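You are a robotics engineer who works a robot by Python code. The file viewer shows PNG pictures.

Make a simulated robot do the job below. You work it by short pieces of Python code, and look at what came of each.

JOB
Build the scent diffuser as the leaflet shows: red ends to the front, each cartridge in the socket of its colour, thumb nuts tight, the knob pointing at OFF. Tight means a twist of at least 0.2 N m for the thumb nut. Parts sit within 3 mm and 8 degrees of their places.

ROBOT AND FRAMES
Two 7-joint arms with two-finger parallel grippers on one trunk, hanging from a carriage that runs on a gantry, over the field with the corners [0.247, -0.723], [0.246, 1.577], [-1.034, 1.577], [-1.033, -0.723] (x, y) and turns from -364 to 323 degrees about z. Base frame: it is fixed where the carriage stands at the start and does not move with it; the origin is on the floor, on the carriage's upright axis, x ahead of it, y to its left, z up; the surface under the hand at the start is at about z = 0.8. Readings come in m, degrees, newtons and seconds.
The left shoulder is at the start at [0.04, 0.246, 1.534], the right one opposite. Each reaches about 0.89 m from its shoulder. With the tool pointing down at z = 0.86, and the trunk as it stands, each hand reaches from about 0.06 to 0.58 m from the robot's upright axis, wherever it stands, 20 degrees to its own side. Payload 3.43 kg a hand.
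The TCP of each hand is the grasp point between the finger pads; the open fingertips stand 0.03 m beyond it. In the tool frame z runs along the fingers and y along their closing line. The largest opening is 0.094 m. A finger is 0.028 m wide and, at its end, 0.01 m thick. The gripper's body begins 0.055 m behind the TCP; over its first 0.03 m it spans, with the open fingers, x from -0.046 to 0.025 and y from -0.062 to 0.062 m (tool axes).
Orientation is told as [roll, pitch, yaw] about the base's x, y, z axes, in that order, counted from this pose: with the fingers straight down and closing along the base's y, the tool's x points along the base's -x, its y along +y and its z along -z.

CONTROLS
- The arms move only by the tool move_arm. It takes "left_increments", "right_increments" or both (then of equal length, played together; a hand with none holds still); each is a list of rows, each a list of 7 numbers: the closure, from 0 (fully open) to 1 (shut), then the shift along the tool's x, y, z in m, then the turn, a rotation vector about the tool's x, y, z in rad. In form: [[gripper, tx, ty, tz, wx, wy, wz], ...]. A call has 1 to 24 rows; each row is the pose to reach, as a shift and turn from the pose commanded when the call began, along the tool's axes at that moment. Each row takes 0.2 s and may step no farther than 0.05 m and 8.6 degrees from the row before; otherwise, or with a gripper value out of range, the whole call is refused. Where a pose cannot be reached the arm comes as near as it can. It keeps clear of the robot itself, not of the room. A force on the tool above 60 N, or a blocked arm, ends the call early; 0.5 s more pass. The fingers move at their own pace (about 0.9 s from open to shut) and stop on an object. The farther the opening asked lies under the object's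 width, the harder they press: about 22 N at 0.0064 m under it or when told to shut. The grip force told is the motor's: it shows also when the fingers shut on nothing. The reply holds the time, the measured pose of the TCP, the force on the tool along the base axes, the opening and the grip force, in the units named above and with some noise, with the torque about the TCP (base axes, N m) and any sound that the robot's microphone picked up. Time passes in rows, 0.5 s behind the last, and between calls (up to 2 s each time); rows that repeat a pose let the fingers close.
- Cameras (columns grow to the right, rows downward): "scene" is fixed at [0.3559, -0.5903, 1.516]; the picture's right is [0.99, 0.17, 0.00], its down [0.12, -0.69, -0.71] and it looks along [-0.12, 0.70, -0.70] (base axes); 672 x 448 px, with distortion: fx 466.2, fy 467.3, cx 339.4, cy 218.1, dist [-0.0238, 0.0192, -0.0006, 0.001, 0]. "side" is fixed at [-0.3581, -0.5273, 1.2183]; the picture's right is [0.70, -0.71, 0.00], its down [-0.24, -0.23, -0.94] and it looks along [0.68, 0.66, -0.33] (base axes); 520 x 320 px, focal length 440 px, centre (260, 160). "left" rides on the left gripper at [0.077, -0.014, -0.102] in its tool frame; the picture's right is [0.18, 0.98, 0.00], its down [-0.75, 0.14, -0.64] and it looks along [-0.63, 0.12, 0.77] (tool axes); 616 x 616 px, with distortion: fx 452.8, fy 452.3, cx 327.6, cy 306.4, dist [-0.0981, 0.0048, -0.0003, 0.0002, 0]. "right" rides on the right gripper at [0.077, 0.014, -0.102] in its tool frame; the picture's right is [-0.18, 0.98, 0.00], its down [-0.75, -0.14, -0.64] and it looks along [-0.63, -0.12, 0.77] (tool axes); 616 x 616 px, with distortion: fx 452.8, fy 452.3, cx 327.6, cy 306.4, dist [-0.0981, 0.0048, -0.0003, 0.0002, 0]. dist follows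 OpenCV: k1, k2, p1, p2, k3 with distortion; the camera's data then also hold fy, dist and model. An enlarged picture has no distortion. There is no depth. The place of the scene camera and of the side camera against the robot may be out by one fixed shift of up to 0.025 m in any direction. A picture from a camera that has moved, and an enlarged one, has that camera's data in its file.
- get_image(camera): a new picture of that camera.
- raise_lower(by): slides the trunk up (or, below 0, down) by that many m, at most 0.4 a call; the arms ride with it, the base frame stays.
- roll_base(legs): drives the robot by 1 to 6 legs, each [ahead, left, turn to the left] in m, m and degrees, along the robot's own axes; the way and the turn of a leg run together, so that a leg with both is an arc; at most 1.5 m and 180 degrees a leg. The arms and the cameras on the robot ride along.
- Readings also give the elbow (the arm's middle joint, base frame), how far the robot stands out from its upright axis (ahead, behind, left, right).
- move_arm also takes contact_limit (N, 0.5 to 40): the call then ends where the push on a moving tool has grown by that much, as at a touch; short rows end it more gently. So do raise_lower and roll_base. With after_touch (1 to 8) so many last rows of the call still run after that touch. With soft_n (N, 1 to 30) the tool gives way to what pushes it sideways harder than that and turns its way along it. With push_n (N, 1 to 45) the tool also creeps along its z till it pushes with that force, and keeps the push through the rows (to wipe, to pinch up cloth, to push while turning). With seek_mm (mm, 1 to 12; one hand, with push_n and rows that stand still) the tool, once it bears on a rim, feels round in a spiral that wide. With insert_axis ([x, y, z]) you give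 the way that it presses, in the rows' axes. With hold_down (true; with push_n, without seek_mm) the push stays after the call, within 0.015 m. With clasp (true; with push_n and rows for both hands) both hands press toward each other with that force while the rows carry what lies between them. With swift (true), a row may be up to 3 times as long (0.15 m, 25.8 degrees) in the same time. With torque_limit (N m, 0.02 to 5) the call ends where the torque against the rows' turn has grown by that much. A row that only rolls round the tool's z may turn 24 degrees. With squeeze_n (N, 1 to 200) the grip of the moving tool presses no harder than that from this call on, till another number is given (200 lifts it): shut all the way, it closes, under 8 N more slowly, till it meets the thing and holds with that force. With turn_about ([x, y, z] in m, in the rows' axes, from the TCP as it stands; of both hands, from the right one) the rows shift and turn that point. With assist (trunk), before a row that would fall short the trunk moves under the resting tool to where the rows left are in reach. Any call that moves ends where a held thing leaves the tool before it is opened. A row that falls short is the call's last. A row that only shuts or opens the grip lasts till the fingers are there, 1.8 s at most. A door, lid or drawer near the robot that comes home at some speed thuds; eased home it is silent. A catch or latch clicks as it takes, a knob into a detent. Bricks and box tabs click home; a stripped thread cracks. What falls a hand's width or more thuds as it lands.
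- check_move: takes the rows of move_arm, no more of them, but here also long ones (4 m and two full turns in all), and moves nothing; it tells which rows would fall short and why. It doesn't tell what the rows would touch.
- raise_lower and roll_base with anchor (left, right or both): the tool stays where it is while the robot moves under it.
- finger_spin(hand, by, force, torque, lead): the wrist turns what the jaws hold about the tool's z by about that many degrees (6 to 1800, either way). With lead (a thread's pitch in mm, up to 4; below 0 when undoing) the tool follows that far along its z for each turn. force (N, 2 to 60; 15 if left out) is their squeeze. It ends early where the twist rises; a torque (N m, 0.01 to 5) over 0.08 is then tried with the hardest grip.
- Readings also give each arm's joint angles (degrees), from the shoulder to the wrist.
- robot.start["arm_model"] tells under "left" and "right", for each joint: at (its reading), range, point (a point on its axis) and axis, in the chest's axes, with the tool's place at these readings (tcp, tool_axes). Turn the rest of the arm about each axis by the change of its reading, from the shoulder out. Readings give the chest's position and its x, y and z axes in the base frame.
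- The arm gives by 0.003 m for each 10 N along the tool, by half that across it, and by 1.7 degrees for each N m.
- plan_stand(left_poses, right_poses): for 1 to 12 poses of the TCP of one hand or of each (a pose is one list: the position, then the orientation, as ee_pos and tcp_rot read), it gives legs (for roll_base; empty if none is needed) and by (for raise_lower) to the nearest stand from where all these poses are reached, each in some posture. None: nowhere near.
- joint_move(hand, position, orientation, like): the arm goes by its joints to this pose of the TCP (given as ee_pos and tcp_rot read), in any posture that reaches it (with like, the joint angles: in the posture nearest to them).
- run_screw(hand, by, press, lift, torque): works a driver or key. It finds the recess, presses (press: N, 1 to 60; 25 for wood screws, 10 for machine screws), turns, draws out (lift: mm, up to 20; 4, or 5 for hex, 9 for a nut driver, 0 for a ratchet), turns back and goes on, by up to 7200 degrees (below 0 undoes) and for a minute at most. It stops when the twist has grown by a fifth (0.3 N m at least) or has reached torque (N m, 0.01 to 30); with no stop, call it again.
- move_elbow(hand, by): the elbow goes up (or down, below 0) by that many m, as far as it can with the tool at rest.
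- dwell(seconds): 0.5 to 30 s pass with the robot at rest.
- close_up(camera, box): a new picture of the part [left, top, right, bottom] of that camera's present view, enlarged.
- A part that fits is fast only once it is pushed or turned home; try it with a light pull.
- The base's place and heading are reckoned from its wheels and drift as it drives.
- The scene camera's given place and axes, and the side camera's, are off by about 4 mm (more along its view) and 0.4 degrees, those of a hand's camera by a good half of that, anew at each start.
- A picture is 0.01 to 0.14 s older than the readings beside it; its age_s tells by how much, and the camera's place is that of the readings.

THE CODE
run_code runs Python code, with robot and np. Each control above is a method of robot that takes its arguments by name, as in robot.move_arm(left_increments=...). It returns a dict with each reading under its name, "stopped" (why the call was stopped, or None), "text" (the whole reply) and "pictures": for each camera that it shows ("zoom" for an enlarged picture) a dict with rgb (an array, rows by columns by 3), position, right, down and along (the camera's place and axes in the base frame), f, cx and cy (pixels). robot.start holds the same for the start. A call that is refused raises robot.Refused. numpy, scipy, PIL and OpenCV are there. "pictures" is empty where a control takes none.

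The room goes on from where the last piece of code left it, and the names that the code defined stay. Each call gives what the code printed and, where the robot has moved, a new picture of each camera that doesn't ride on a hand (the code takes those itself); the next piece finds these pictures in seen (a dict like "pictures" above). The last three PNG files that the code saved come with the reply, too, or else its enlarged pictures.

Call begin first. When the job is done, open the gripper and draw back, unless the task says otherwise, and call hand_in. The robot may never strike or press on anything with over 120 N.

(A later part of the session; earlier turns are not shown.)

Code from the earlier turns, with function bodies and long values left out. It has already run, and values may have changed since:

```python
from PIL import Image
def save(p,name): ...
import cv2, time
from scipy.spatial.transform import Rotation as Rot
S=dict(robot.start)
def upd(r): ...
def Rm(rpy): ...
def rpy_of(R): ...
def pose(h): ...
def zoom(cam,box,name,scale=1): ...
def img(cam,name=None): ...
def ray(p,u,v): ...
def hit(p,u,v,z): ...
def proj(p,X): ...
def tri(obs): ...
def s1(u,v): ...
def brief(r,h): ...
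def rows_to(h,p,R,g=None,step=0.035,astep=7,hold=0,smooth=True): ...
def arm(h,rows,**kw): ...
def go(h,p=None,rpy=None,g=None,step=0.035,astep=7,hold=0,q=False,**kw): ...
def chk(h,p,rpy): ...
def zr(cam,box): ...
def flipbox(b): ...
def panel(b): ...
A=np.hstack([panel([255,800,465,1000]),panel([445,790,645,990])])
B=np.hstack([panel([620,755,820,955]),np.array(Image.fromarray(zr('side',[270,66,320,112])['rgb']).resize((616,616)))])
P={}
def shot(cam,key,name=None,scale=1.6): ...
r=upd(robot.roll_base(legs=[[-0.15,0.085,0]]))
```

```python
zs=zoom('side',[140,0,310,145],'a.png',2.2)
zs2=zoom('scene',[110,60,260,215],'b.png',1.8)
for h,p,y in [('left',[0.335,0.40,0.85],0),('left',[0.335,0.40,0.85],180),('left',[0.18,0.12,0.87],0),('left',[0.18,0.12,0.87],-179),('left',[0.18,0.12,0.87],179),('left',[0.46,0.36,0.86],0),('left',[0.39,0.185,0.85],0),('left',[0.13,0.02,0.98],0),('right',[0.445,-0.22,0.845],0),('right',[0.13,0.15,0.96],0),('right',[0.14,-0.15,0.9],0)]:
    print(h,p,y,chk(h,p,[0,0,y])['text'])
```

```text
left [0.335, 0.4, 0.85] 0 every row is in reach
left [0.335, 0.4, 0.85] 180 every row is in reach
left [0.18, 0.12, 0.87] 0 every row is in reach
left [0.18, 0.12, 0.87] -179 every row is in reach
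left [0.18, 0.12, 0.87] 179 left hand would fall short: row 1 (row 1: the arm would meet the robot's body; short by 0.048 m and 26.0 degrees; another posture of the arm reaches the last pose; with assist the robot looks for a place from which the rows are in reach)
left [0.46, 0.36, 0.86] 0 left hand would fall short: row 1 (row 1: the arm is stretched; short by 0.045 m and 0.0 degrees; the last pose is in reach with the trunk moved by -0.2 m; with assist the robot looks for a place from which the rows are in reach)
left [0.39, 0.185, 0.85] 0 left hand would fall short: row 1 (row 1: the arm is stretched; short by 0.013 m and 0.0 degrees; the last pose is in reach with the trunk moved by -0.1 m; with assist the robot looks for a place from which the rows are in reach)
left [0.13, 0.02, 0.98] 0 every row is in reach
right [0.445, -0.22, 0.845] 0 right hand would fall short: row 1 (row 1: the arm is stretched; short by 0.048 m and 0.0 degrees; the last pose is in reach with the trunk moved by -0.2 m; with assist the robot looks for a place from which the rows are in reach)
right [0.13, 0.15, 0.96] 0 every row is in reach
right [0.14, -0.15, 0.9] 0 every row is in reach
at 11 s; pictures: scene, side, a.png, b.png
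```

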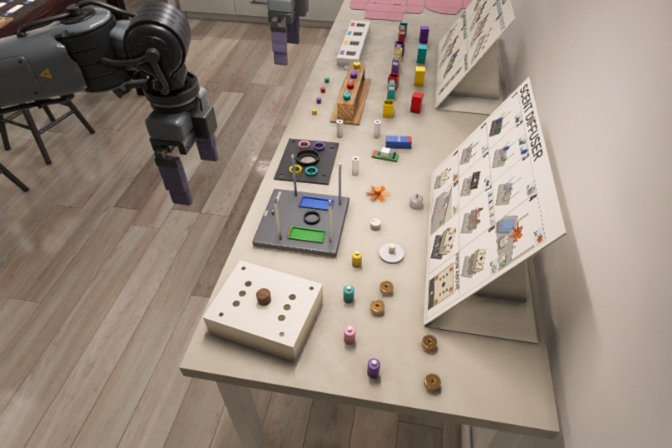

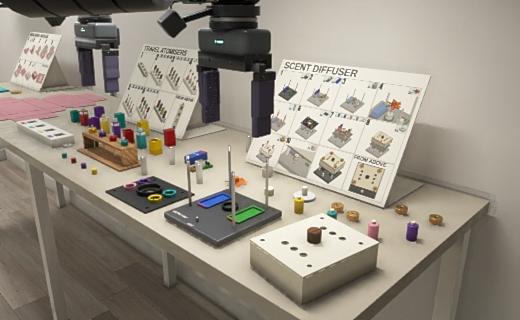

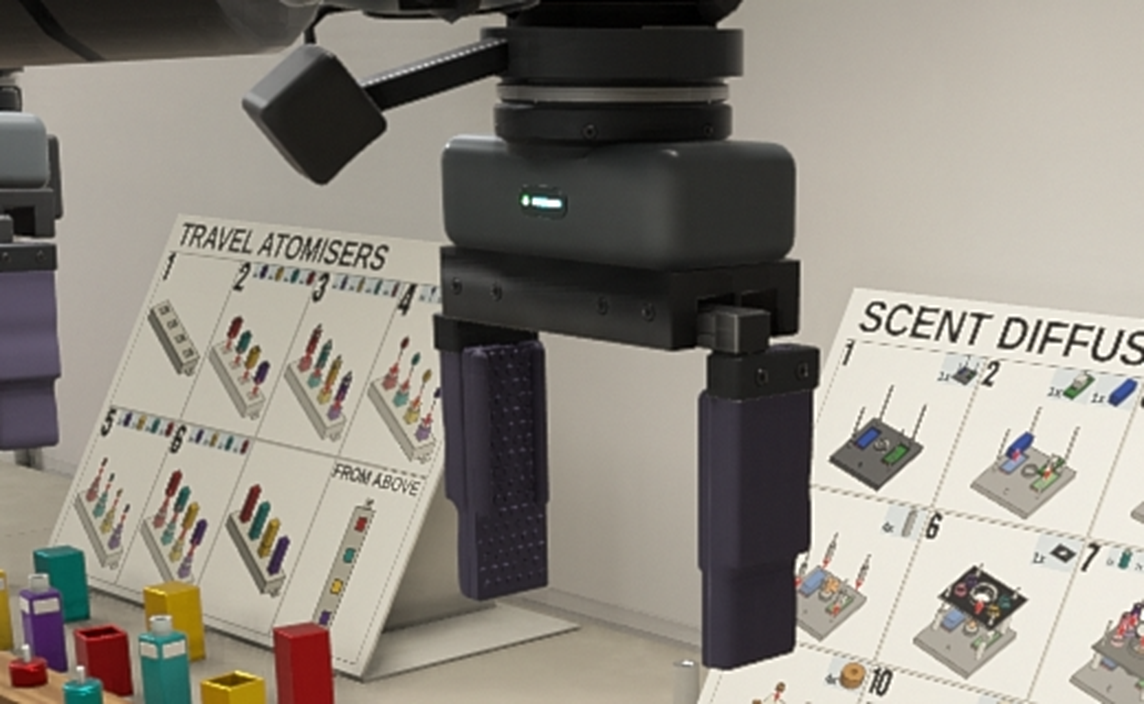

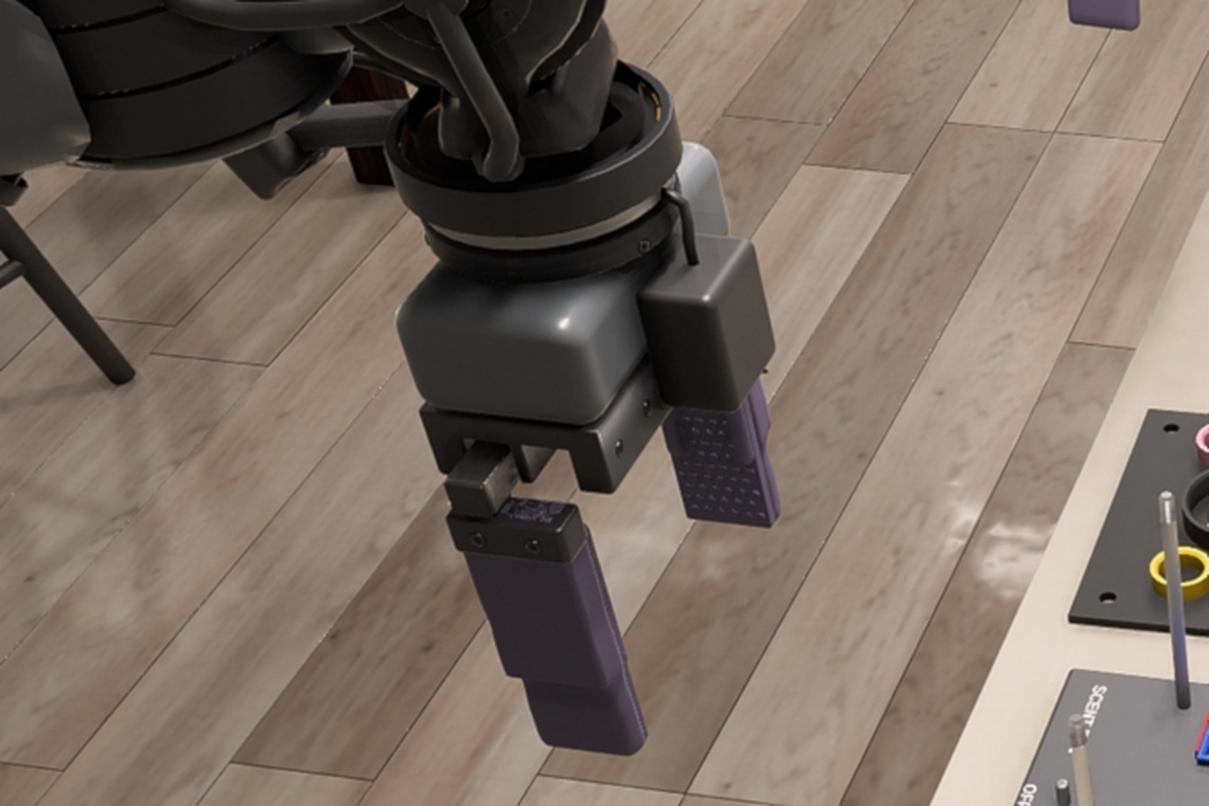

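```python
go('left',[0.13,0.30,1.02],[0,15,0])
shot('left','l2','a.png')
go('left',[0.17,0.10,1.05],[0,15,0])
shot('left','l3','b.png')
```

```text
left pos [0.0781, 0.3646, 1.0651] rot [0.1, 2.2, -0.2] F [0.3, 0.5, 0.9] T [-0.03, -0.05, 0.04] w 0.0939 gf 0.1 stop None t 10.9
    left hand out of reach, approached as far as the arm can row 1 (row 1: the arm would meet the robot's body; short by 0.031 m and 4.0 degrees)
    left joints allow a turn about the tool's z of [110.0, -200.0]
left pos [0.0789, 0.3638, 1.066] rot [0.1, 2.2, -0.2] F [0.6, 0.2, 0.8] T [0.05, 0.01, 0.01] w 0.0939 gf 0.0 stop None t 11.3
    left hand out of reach, approached as far as the arm can row 1 (row 1: the arm would meet the robot's body; short by 0.031 m and 1.0 degrees)
    left joints allow a turn about the tool's z of [0.0, -200.0]
at 11 s; pictures: scene, side, a.png, b.png
```

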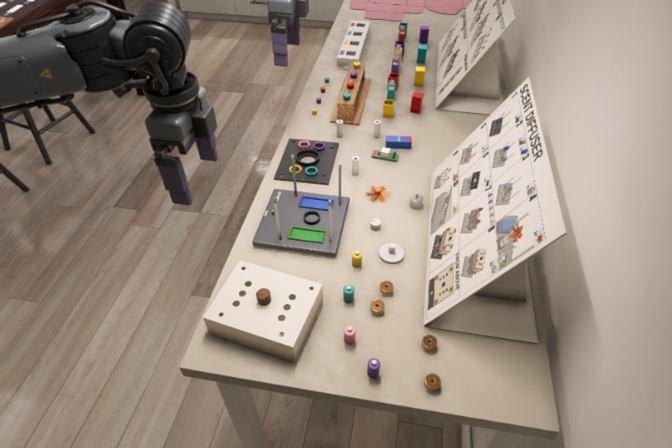

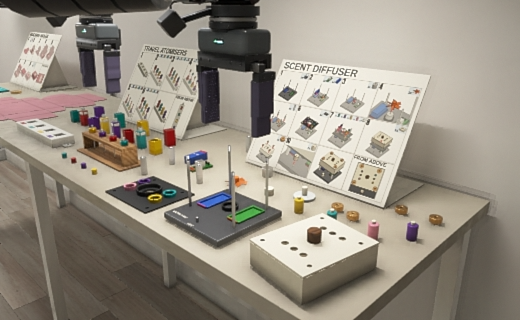

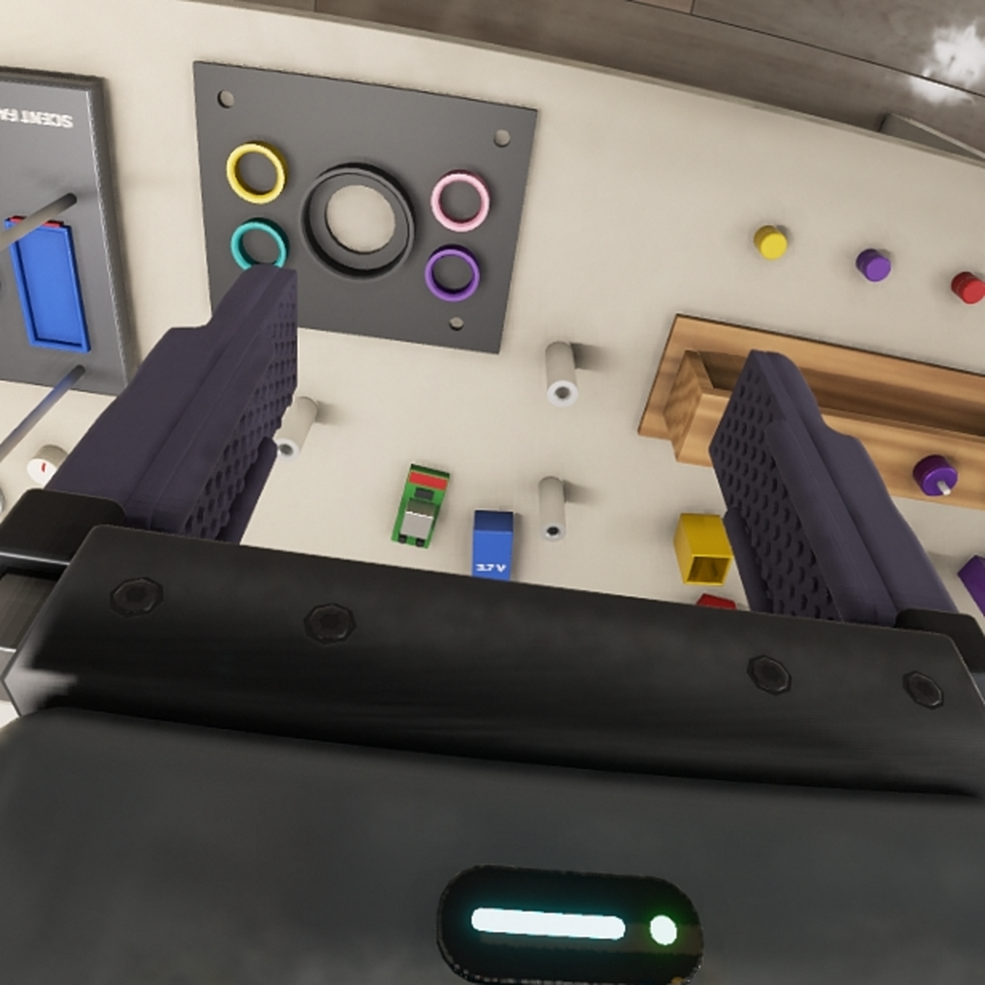

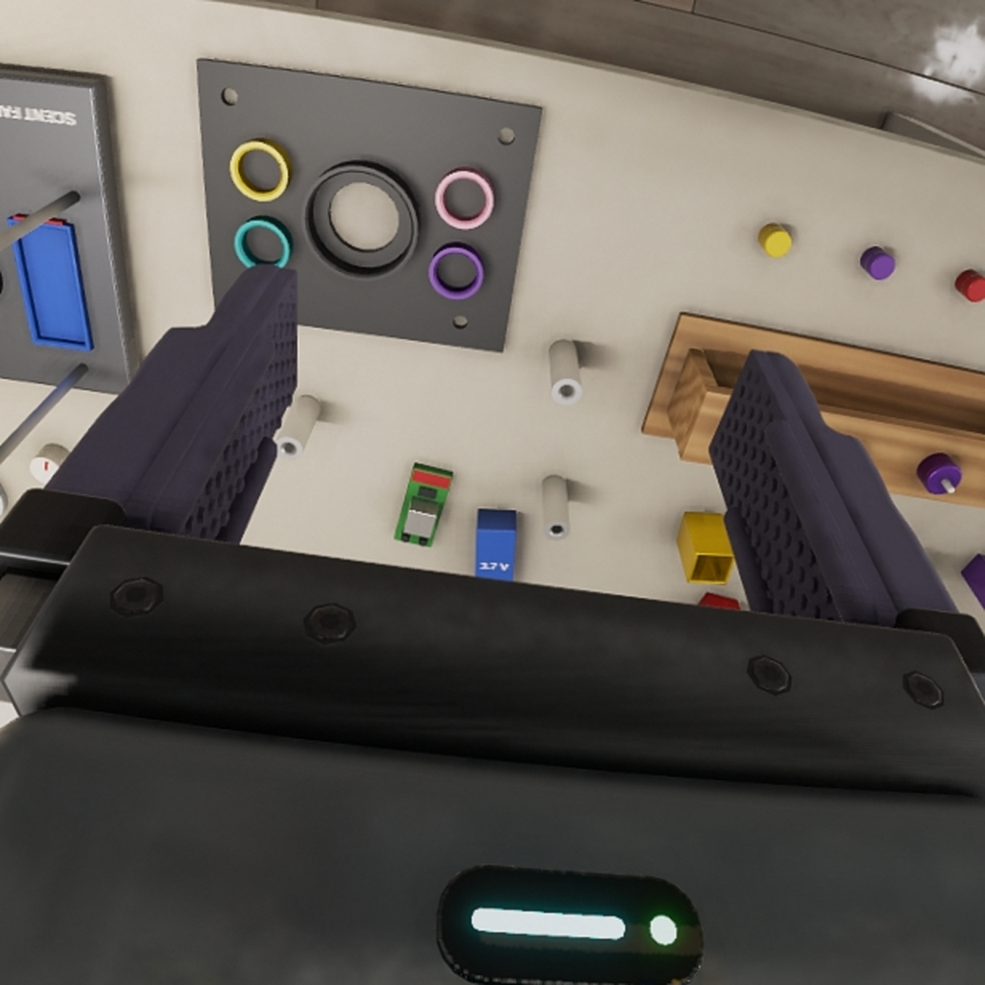

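```python
r=upd(robot.move_elbow(hand='left',by=0.05)); brief(r,'left'); print(r['left_joint angles'],r['left_elbow'])
r=go('left',[0.15,0.34,1.04],[0,10,0]); print(r['left_joint angles'],r['left_elbow'],r['chest position'])
```

```text
left pos [0.0787, 0.364, 1.066] rot [0.1, 2.2, -0.2] F [-1.2, 0.9, 0.0] T [0.03, -0.01, 0.0] w 0.0939 gf 0.2 stop None t 11.8
    left hand out of reach, approached as far as the arm can row 1
[-34.5, 3.0, 0.7, 132.2, 15.9, -100.4, -14.7] [-0.2737, 0.3506, 1.2363]
left pos [0.0787, 0.364, 1.066] rot [0.1, 2.2, -0.1] F [0.4, -1.3, 0.6] T [-0.05, 0.01, 0.0] w 0.0939 gf 0.0 stop None t 12.1
    left hand out of reach, approached as far as the arm can row 1 (row 1: the arm would meet the robot's body; short by 0.026 m and 3.0 degrees)
    left joints allow a turn about the tool's z of [0.0, -200.0]
[-34.5, 3.0, 0.7, 132.2, 15.9, -100.4, -14.7] [-0.2737, 0.3506, 1.2363] [-0.1472, 0.0855, 1.5339]
at 12 s; pictures: scene, side
```

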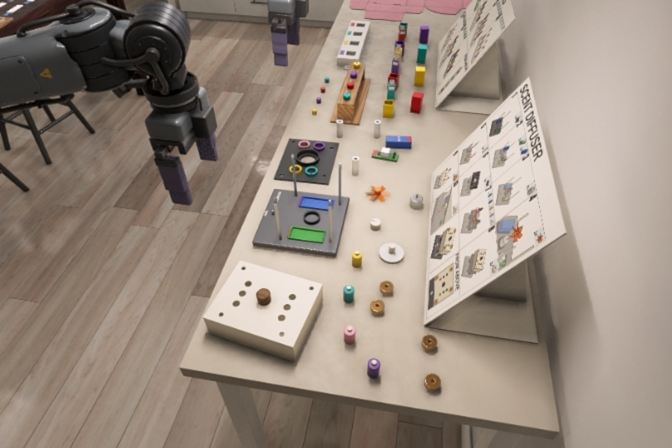

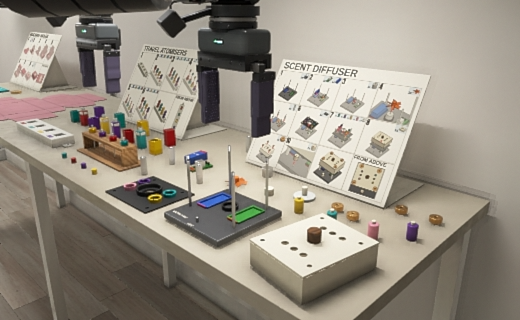

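```python
for p,o in [([0.15,0.34,1.04],[0,0,0]),([0.15,0.34,1.04],[0,10,0]),([0.0787,0.364,1.066],[0,10,0]),([0.0787,0.364,1.066],[0,-10,0]),([0.0787,0.364,1.066],[0,0,-40]),([0.17,0.10,1.05],[0,0,0])]:
    print(p,o,chk('left',p,o)['text'])
```

```text
[0.15, 0.34, 1.04] [0, 0, 0] every row is in reach
[0.15, 0.34, 1.04] [0, 10, 0] left hand would fall short: row 1 (row 1: the arm would meet the robot's body; short by 0.079 m and 8.0 degrees; another posture of the arm reaches the last pose; with assist the robot looks for a place from which the rows are in reach)
[0.0787, 0.364, 1.066] [0, 10, 0] left hand would fall short: row 1 (row 1: the arm would meet the robot's body; short by 0.001 m and 8.0 degrees; another posture of the arm reaches the last pose; with assist the robot looks for a place from which the rows are in reach)
[0.0787, 0.364, 1.066] [0, -10, 0] every row is in reach
[0.0787, 0.364, 1.066] [0, 0, -40] every row is in reach
[0.17, 0.1, 1.05] [0, 0, 0] every row is in reach
at 12 s; pictures: scene, side
```

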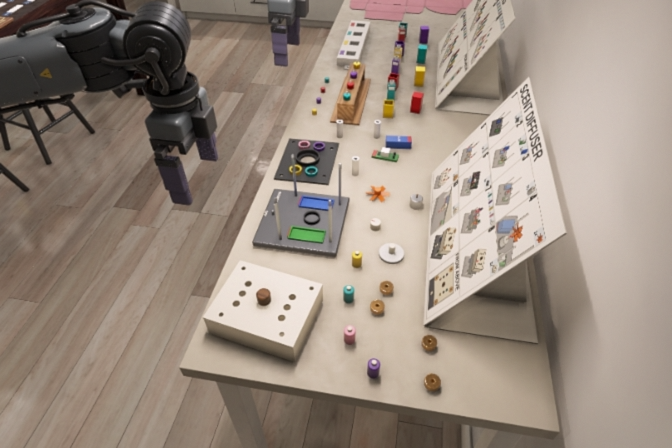

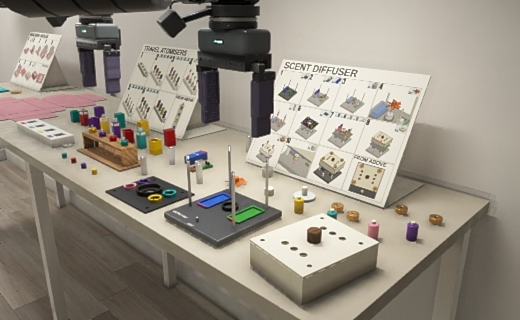

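```python
def px(u,v,s=1.6): return ((u+0.5)/s-0.5,(v+0.5)/s-0.5)
H=[hit(P['l2'],*px(*q),0.815) for q in [(226,98),(502,137),(456,323)]]
print(np.round(H,4))
def zat(cam,p,X,half):
    u,v=proj(p,X)[0]; Hh,W=p['rgb'].shape[:2]
    if not(half*0.4<u<W-half*0.4 and half*0.4<v<Hh-half*0.4): return None
    l=int(np.clip(u-half,0,W-2*half)); t=int(np.clip(v-half,0,Hh-2*half))
    return zr(cam,[l,t,l+2*half,t+2*half])
go('left',[0.11,0.32,0.98],[0,0,0])
p=shot('left','l4','a.png')
z=zat('left',p,H[1],52); save(z,'b.png'); print({k:v for k,v in z.items() if k!='rgb'}); print(proj(z,H[1]))
```

```text
[[0.0792 0.229  0.815 ]
 [0.0762 0.3552 0.815 ]
 [0.1724 0.3466 0.815 ]]
left pos [0.1151, 0.3225, 0.9821] rot [-0.2, 0.3, 0.0] F [0.3, -0.6, 0.0] T [0.02, -0.01, 0.02] w 0.0939 gf 0.0 stop None t 13.2
    left joints allow a turn about the tool's z of [230.0, -230.0]
{'position': array([0.0379, 0.3076, 1.0848]), 'right': array([-0.1838,  0.983 , -0.0033]), 'down': array([0.7566, 0.1435, 0.6379]), 'along': array([ 0.6275,  0.1148, -0.7701]), 'f': 2363.7, 'cx': -100.9, 'cy': 1678.7, 'age_s': 0.022}
[[303.94601824 320.97211974]]
at 13 s; pictures: scene, side, a.png, b.png
```

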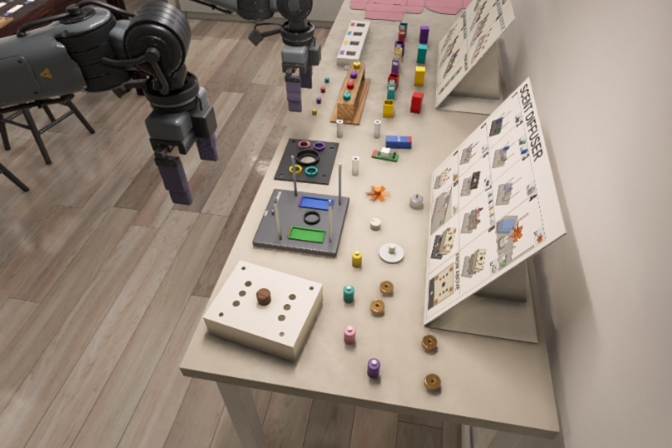

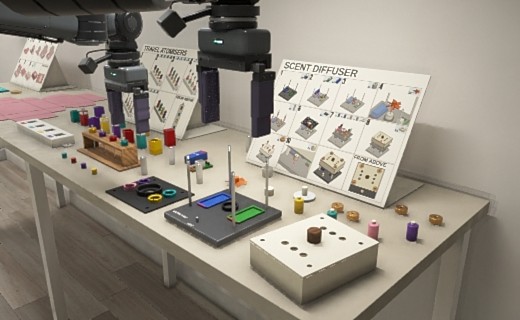

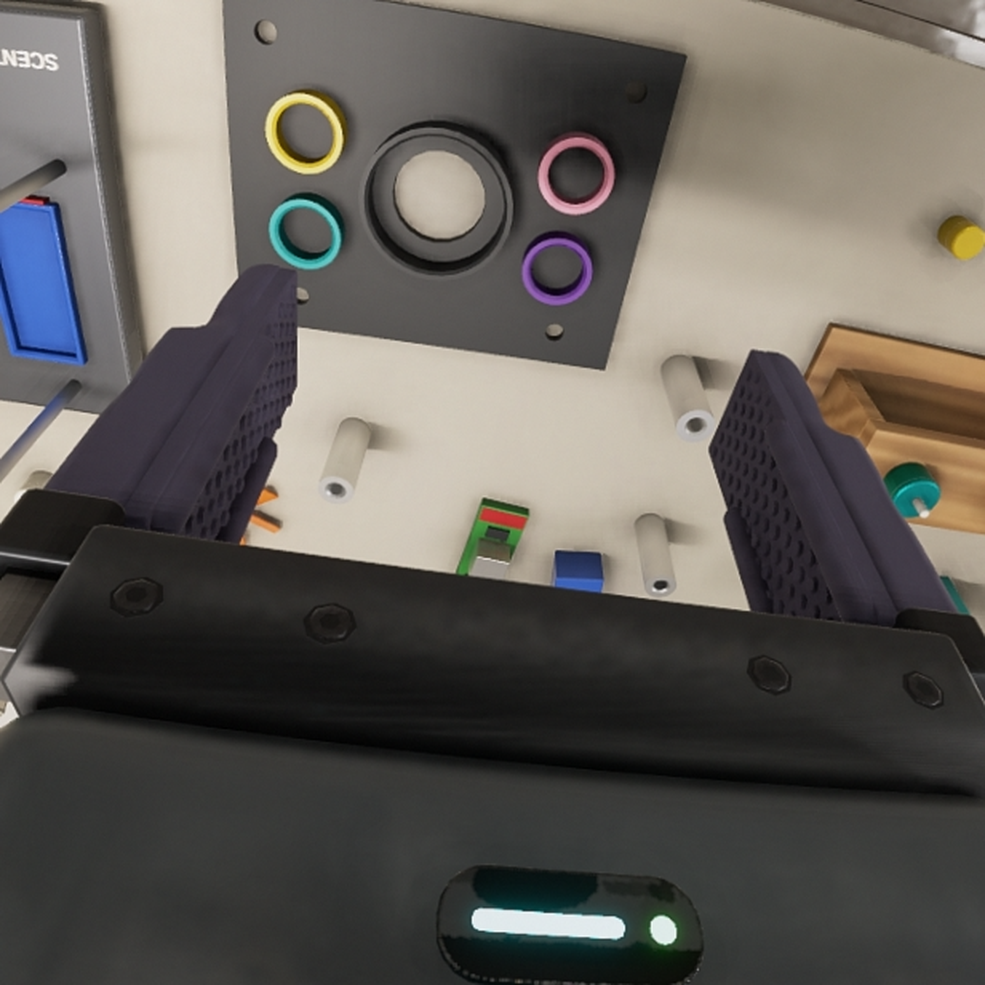

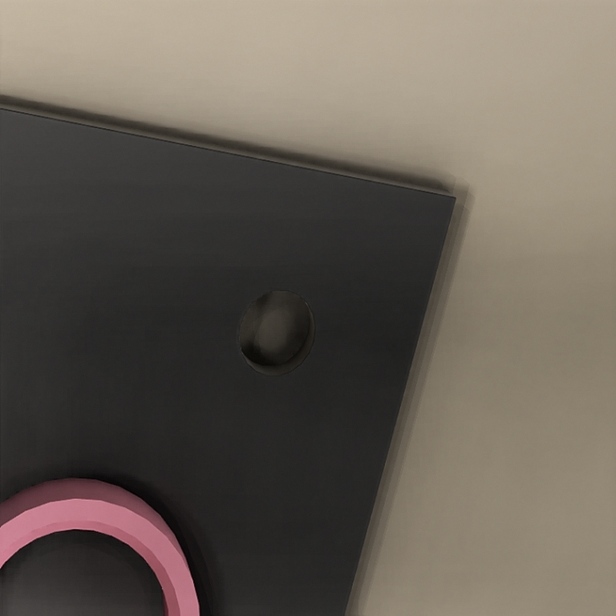

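```python
def fine(h,p,rpy,tol=0.0004,atol=0.25,n=4,q=False,**kw):
    R=Rm(rpy) if np.ndim(rpy)==1 else rpy
    r=None
    for i in range(n):
        p0,Ra=pose(h)
        if r is not None and np.linalg.norm(p0-p)<tol and np.degrees(Rot.from_matrix(Ra.T@R).magnitude())<atol: break
        r=go(h,p,R,q=True,**kw)
        if r['stopped'] or any('out of reach' in k for k in r): brief(r,h); return r
    if not q: brief(r,h)
    return r
rings={n:hit(P['l4'],*px(*q),0.82) for n,q in dict(yellow=(306,131),teal=(305,233),pink=(577,173),purple=(557,268)).items()}
print(rings)
CAL={'left':[],'right':[]}
def ringshots(h):
    p=img(h); out={}
    for n,X in rings.items():
        z=zat(h,p,X,55)
        if z is not None: out[n]=z
    CAL[h].append(dict(full=p,z=out,tcp=pose(h)))
ringshots('left')
for p_,o in [([0.13,0.30,0.98],[0,0,-45]),([0.12,0.31,0.98],[0,0,-90]),([0.11,0.30,0.98],[0,0,-135]),([0.11,0.29,0.98],[0,0,-179])]:
    go('left',p_,o,hold=2); ringshots('left')
def sheet(ims,name,cols=4,size=250):
    ims=[cv2.resize(np.ascontiguousarray(i),(size,int(size*i.shape[0]/i.shape[1])),interpolation=cv2.INTER_AREA if size<i.shape[1] else cv2.INTER_CUBIC) for i in ims]
    hh=max(i.shape[0] for i in ims)
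    ims=[np.vstack([i,np.zeros((hh-i.shape[0],size,3),'uint8')]) for i in ims]
    while len(ims)%cols: ims.append(np.zeros_like(ims[0]))
    Image.fromarray(np.vstack([np.hstack(ims[i:i+cols]) for i in range(0,len(ims),cols)])).save(name)
sheet([z['rgb'] for c in CAL['left'] for z in c['z'].values()],'a.png')
```

```text
{'yellow': array([0.10923058, 0.24336222, 0.82      ]), 'teal': array([0.14612096, 0.24360818, 0.82      ]), 'pink': array([0.10694701, 0.33851284, 0.82      ]), 'purple': array([0.1430048 , 0.33899804, 0.82      ])}
left pos [0.1258, 0.2988, 0.9791] rot [0.0, 0.3, -45.0] F [0.4, -0.5, -0.6] T [-0.01, 0.01, -0.02] w 0.0939 gf 0.1 stop None t 15.0
    left_mean force [0.01, 0.48, -0.31]
    right_mean force [0.03, 0.23, -0.19]
    left joints allow a turn about the tool's z of [200.0, -270.0]
left pos [0.1195, 0.3077, 0.9802] rot [0.2, 0.1, -90.2] F [-0.5, 0.1, -0.4] T [0.01, 0.0, 0.02] w 0.0939 gf 0.2 stop None t 17.0
    left_mean force [0.39, 0.06, 0.06]
    right_mean force [0.39, -0.12, 0.18]
    left joints allow a turn about the tool's z of [150.0, -320.0]
left pos [0.1105, 0.3018, 0.9784] rot [0.0, -0.2, -135.0] F [-0.3, 0.2, -0.5] T [-0.02, -0.02, -0.01] w 0.0939 gf 0.0 stop None t 18.8
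    left_mean force [0.03, 0.08, -0.19]
    right_mean force [-0.35, 0.16, -0.58]
    left joints allow a turn about the tool's z of [110.0, -360.0]
left pos [0.1083, 0.2897, 0.982] rot [-0.1, 0.3, -179.0] F [-0.1, -0.2, 0.3] T [-0.02, -0.01, -0.01] w 0.0939 gf 0.0 stop None t 20.7
    left_mean force [-0.2, -0.04, -0.24]
    right_mean force [0.48, -0.08, 0.19]
    left joints allow a turn about the tool's z of [70.0, -360.0]
at 21 s; pictures: scene, side, a.png
```

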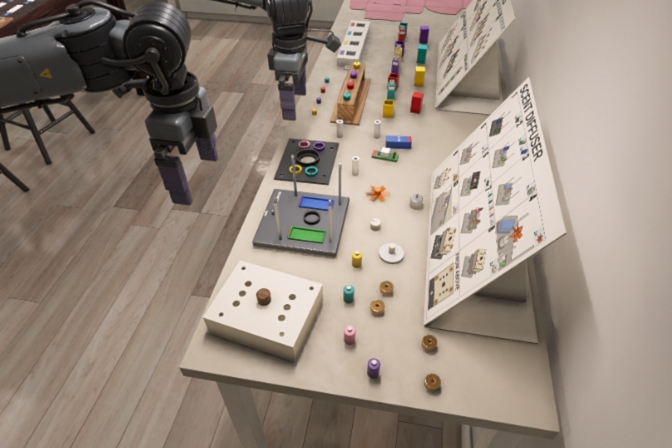

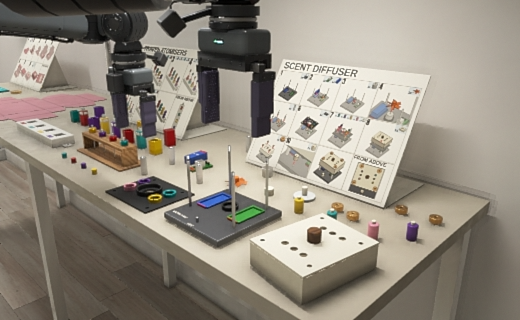

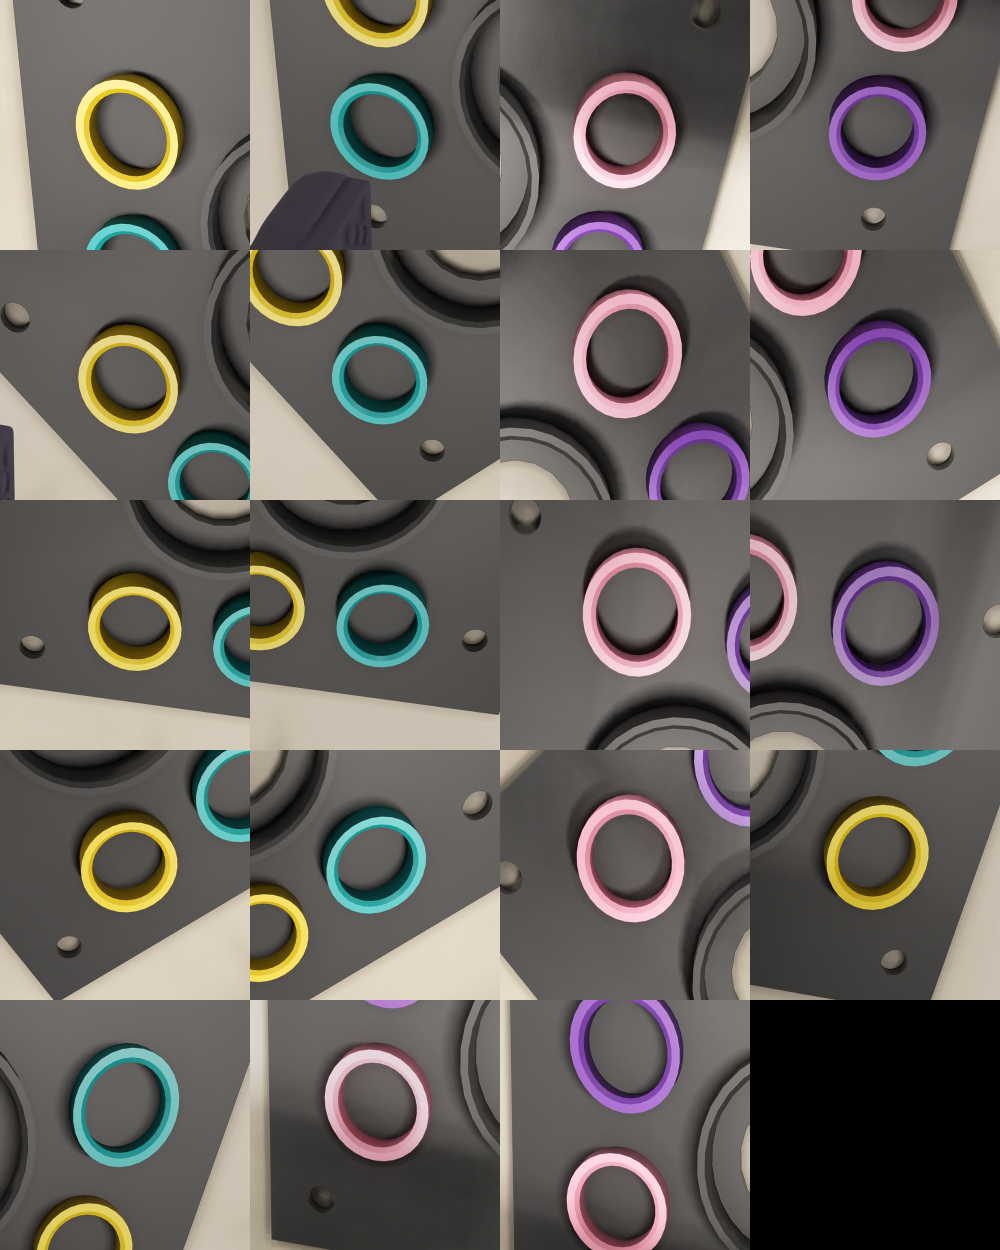

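```python
for p_,o in [([0.12,0.30,0.92],[0,0,-179]),([0.125,0.30,0.92],[0,0,-90]),([0.12,0.33,1.0],[0,20,-90]),([0.125,0.29,0.92],[0,0,0]),([0.16,0.31,1.0],[0,0,50])]:
    go('left',p_,o,hold=2,q=True); ringshots('left')
from scipy.optimize import least_squares
from scipy import ndimage as ndi
D={'left':np.zeros(6),'right':np.zeros(6),'scene':np.zeros(6),'side':np.zeros(6)}
def cor(p,d):
    M=np.array([p['right'],p['down'],p['along']],float).T
    U,_,Vt=np.linalg.svd(M); M=U@Vt
    q=dict(p); q['position']=np.array(p['position'])+M@d[:3]; M=M@Rot.from_rotvec(d[3:6]).as_matrix()
    q['right'],q['down'],q['along']=M.T; return q
def hits(p,uv,z):
    uv=np.atleast_2d(np.array(uv,float))
    if p.get('dist') is not None:
        K=np.array([[p['f'],0,p['cx']],[0,p.get('fy',p['f']),p['cy']],[0,0,1.]])
        xy=cv2.undistortPoints(uv[:,None,:],K,np.array(p['dist'],float))[:,0]
    else: xy=(uv-[p['cx'],p['cy']])/p['f']
    d=xy[:,:1]*p['right']+xy[:,1:]*p['down']+p['along']; o=np.array(p['position'])
    return o+d*((z-o[2])/d[:,2])[:,None]
HUE=dict(yellow=(18,35),teal=(80,100),pink=(165,180),purple=(128,150))
def ringedge(z,n):
    rgb=z['rgb']; hsv=cv2.cvtColor(np.ascontiguousarray(rgb),cv2.COLOR_RGB2HSV).astype(float)
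    lo,hi=HUE[n]; m=(hsv[...,0]>=lo)&(hsv[...,0]<=hi)&(hsv[...,1]>(22 if n=='pink' else 60))&(hsv[...,2]>115)
    m=ndi.binary_opening(m,iterations=2)
    lab,k=ndi.label(m)
    if k==0: return None
    a=ndi.sum(m,lab,range(1,k+1)); m=lab==(1+np.argmax(a))
    ys,xs=np.nonzero(m)
    if len(xs)<5000 or xs.min()<5 or ys.min()<5 or xs.max()>610 or ys.max()>610: return None
    hull=cv2.convexHull(np.c_[xs,ys].astype('int32'))[:,0]
    mm=np.zeros(m.shape,'uint8'); cv2.fillConvexPoly(mm,hull,1)
    c=max(cv2.findContours(mm,cv2.RETR_EXTERNAL,cv2.CHAIN_APPROX_NONE)[0],key=len)[:,0].astype(float)
    ctr=c.mean(0); c=c[::max(1,len(c)//60)]
    g=ndi.gaussian_filter(rgb.astype(float).mean(2),1.0); out=[]
    ts=np.arange(-32,8,0.25)
    for q_ in c:
        d=(q_-ctr)/np.linalg.norm(q_-ctr); pts=q_+ts[:,None]*d
        v=ndi.map_coordinates(g,[pts[:,1],pts[:,0]],order=1); gr=-np.gradient(v)
        # innermost strong drop outside the brightest point
        i0=np.argmax(v); gr[:i0]=0
        thr=0.5*gr.max(); i=np.argmax(gr>=thr)
        while i+1<len(gr) and gr[i+1]>gr[i]: i+=1
        out.append(pts[i])
    return np.array(out)
names=list(rings)
def obs_of(h):
    O=[]
    for vi,c in enumerate(CAL[h]):
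        for n,z in c['z'].items():
            e=ringedge(z,n)
            if e is not None: O.append((vi,names.index(n),z,e))
    return O
OL=obs_of('left'); print(len(OL))
def resid(x,O):
    out=[]
    for vi,k,z,e in O:
        X=hits(cor(z,x[:6]),e,x[14]); out.append((np.linalg.norm(X[:,:2]-x[6+2*k:8+2*k],axis=1)-x[15])*1000)
    return out
x0=np.r_[np.zeros(6),np.array([rings[n][:2] for n in names]).ravel(),0.82,0.0135]
sol=least_squares(lambda x:np.concatenate(resid(x,OL)),x0,loss='soft_l1',f_scale=0.1,x_scale=1e-3)
x=sol.x; print('d mm',x[:3]*1e3,'deg',np.degrees(x[3:6])); print(x[6:14].reshape(4,2),x[14:])
for (vi,k,z,e),r_ in zip(OL,resid(x,OL)):
    X=hits(cor(z,x[:6]),e,x[14])[:,:2]
    s=least_squares(lambda c:(np.linalg.norm(X-c[:2],axis=1)-c[2])*1e3,np.r_[x[6+2*k:8+2*k],x[15]],loss='cauchy',f_scale=0.05,x_scale=1e-3).x
    print(vi,names[k],np.round((s-np.r_[x[6+2*k:8+2*k],x[15]])*1e3,2),round(np.median(abs(r_)),2))
```

```text
36
d mm [ 1.46699504 11.4857788  -4.43639389] deg [ 1.30277141  0.01300492 -0.30532094]
[[0.11254354 0.24172663]
 [0.1495102  0.24279662]
 [0.10979133 0.33919949]
 [0.14697996 0.34002822]] [0.82262477 0.01365302]
0 yellow [0.01 0.23 0.08] 0.12
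0 teal [0.12 0.4  0.01] 0.29
0 pink [-0.08  1.21  0.04] 1.07
0 purple [-0.24  1.33 -0.02] 0.92
1 yellow [-0.13 -0.87  0.04] 0.62
1 teal [ 0.07 -0.63 -0.03] 0.43
1 pink [ 0.15 -0.    0.13] 0.17
1 purple [0.27 0.22 0.07] 0.23
2 yellow [ 0.47 -0.87 -0.05] 0.7
2 teal [ 0.7  -0.82 -0.06] 0.75
2 pink [ 0.45 -0.75  0.14] 0.62
2 purple [ 0.75 -0.45  0.1 ] 0.61
3 yellow [-0.49  0.74 -0.05] 0.62
3 teal [-0.36  0.46 -0.05] 0.42
3 pink [-0.69  0.86  0.07] 0.8
4 yellow [ 0.62 -0.28  0.02] 0.44
4 teal [ 0.85 -0.54  0.08] 0.7
4 pink [0.65 0.51 0.05] 0.47
5 yellow [ 0.25  0.78 -0.18] 0.54
5 teal [-0.01  0.35 -0.1 ] 0.25
5 pink [ 0.32  0.44 -0.12] 0.37
5 purple [-0.05  0.68 -0.04] 0.5
6 yellow [ 0.51 -1.38 -0.14] 1.09
6 teal [ 0.58 -1.38 -0.16] 1.04
6 pink [ 0.53 -1.73  0.09] 0.98
6 purple [ 0.74 -1.52  0.07] 1.18
7 yellow [-0.1   0.27 -0.15] 0.12
7 teal [-0.17  0.25 -0.15] 0.13
7 pink [-0.1  -0.35  0.  ] 0.25
7 purple [-0.22 -0.08 -0.04] 0.16
8 yellow [-0.44  0.   -0.03] 0.29
8 teal [-0.62  0.06 -0.12] 0.39
8 pink [-0.41  0.31 -0.07] 0.34
8 purple [-0.89  0.16 -0.15] 0.6
9 pink [-0.32 -0.45  0.09] 0.38
9 purple [-0.05 -0.41  0.04] 0.29
at 32 s; pictures: scene, side, 125_zoom.png, 128_zoom.png, 129_zoom.png
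```

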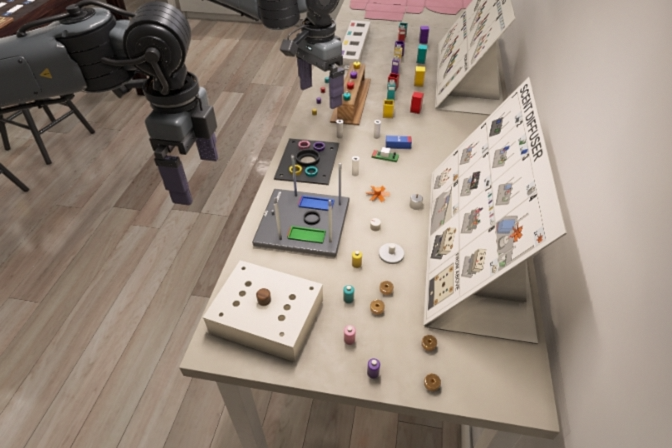

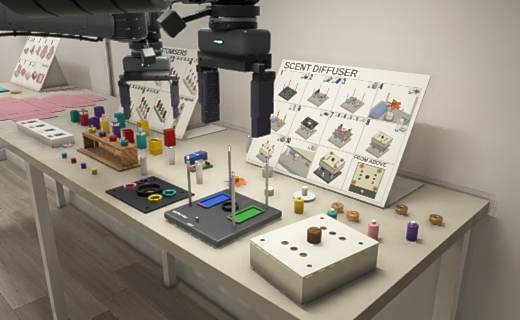

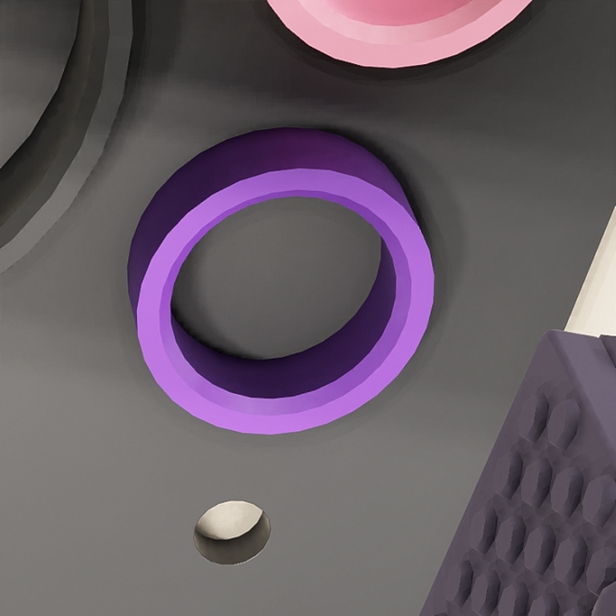

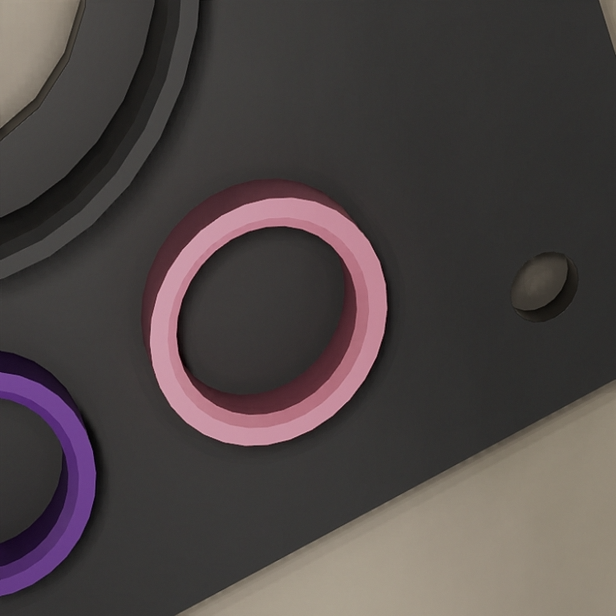

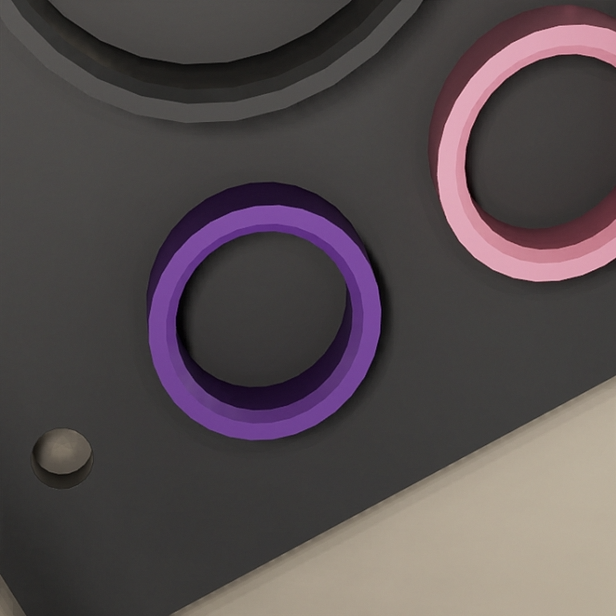

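```python
for c in CAL['left']:
    t,R=c['tcp']; p=c['full']; M=np.array([p['right'],p['down'],p['along']]).T
    print(np.round(R.T@(p['position']-t)*1e3,2),np.round(Rot.from_matrix(R.T@M).as_rotvec(degrees=True),2))
def withview(z,t,v):
    q=dict(z); Rv=Rot.from_rotvec(v[3:]).as_matrix()
    q['position']=t+v[:3]+Rv@(z['position']-t)
    for k in('right','down','along'): q[k]=Rv@z[k]
    return q
def BA(h,O,x0,sp=0.0008,sr=0.15):
    nv=len(CAL[h])
    def f(x):
        out=[]; V=x[16:].reshape(nv,6)
        for vi,k,z,e in O:
            q=withview(cor(z,x[:6]),CAL[h][vi]['tcp'][0],V[vi])
            X=hits(q,e,x[14]); r=(np.linalg.norm(X[:,:2]-x[6+2*k:8+2*k],axis=1)-x[15])*1000*0.0136/x[15]/0.15
            out.append(np.sign(r)*np.sqrt(np.log1p(r*r)))
        out+= [x[:3]/0.002,np.degrees(x[3:6])/0.22,(V[:,:3]/sp).ravel(),(np.degrees(V[:,3:])/sr).ravel()]
        return np.concatenate(out)
    s=least_squares(f,np.r_[x0,np.zeros(6*nv)],x_scale=1e-3,max_nfev=40); return s.x
xb=BA('left',OL,x[:16])
print('d mm',xb[:3]*1e3,'deg',np.degrees(xb[3:6])); print(xb[6:14].reshape(4,2),xb[14:16])
V=xb[16:].reshape(-1,6); print(np.round(np.c_[V[:,:3]*1e3,np.degrees(V[:,3:])],2))
Cc=xb[6:14].reshape(4,2); print([round(np.linalg.norm(Cc[i]-Cc[j])*1e3,2) for i,j in[(0,1),(2,3),(0,2),(1,3)]])
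```

```text
[  77.74  -15.26 -102.24] [-33.23 -27.65  75.93]
[  75.63  -16.69 -102.91] [-33.16 -27.52  75.89]
[  75.72  -15.41 -102.12] [-33.36 -27.59  75.8 ]
[  74.67  -14.64 -102.96] [-33.07 -27.53  75.93]
[  77.17  -13.24 -101.87] [-33.15 -27.65  75.87]
[  76.84  -12.61 -100.29] [-33.23 -27.71  75.98]
[  75.09  -14.21 -102.83] [-33.23 -27.63  75.9 ]
[  74.62  -15.58 -101.38] [-33.26 -27.66  76.02]
[  78.16  -15.98 -101.85] [-33.22 -27.65  75.92]
[  78.89  -14.83 -103.75] [-33.07 -27.62  75.87]
d mm [ 1.60217215  0.18262582 -2.16114461] deg [-0.02371473 -0.11566432 -0.07954061]
[[0.11202738 0.24024209]
 [0.15003606 0.24109192]
 [0.10975531 0.34024918]
 [0.14775908 0.34111627]] [0.81066714 0.01397183]
[[-0.31 -0.48 -0.17 -0.02  0.   -0.04]
 [-0.21  0.36 -0.63  0.02 -0.02 -0.02]
 [-0.59  1.24 -0.51  0.05  0.01 -0.08]
 [ 0.5  -0.22  0.36  0.   -0.05  0.01]
 [-0.49 -0.28  0.12  0.    0.02  0.04]
 [-0.37 -0.56  1.03 -0.03  0.01  0.12]
 [-0.18  0.89 -0.47  0.03  0.09 -0.03]
 [ 0.39 -0.92  0.74  0.04  0.01 -0.02]
 [ 0.93 -0.27  0.22 -0.02 -0.1   0.02]
 [ 0.33  0.24 -0.69  0.02 -0.06 -0.02]]
[np.float64(38.02), np.float64(38.01), np.float64(100.03), np.float64(100.05)]
at 32 s; pictures: none, as the robot has not moved
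```

```python
def rel(r,h):
    p=r['pictures'][h]; R=Rm(r[h+'_tcp_rot']); t=np.array(r[h+'_ee_pos'])
    return np.round(R.T@(p['position']-t)*1e3,2), t, np.array(p['position']), r[h+'_tcp_rot']
r=robot.get_image(camera='left'); print(r.keys()); print(S['left_ee_pos'])
if 'left_ee_pos' in r: print(rel(r,'left'))
else: print(r['text'], r['pictures']['left']['position'])
r=go('left',[0.125,0.30,0.95],[0,0,0]); print(r['pictures'].keys())
for i in range(3):
    r=robot.get_image(camera='left'); r2=upd(robot.dwell(seconds=0.5)); r2['pictures']=r['pictures']; print(rel(r2,'left'))
save(r['pictures']['left'],'a.png')
```

```text
dict_keys(['stopped', 'text', 'taken', 'pictures'])
[0.1633, 0.3104, 0.9984]
taken [0.1237 0.2402 1.1019]
left pos [0.1217, 0.3, 0.9517] rot [-0.1, 0.1, -0.1] F [0.2, 0.5, -0.1] T [-0.01, -0.01, 0.0] w 0.0939 gf 0.0 stop None t 34.3
    left joints allow a turn about the tool's z of [290.0, -80.0]
dict_keys([])
(array([  77.28,  -15.88, -101.64]), array([0.1216, 0.3001, 0.9518]), array([0.0445, 0.2844, 1.0536]), [-0.1, 0.1, 0.0])
(array([  77.38,  -15.98, -101.64]), array([0.1217, 0.3001, 0.9519]), array([0.0445, 0.2843, 1.0537]), [-0.1, 0.1, 0.0])
(array([  77.38,  -15.98, -101.64]), array([0.1217, 0.3001, 0.9519]), array([0.0445, 0.2843, 1.0537]), [-0.1, 0.1, 0.0])
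at 36 s; pictures: scene, side, a.png
```

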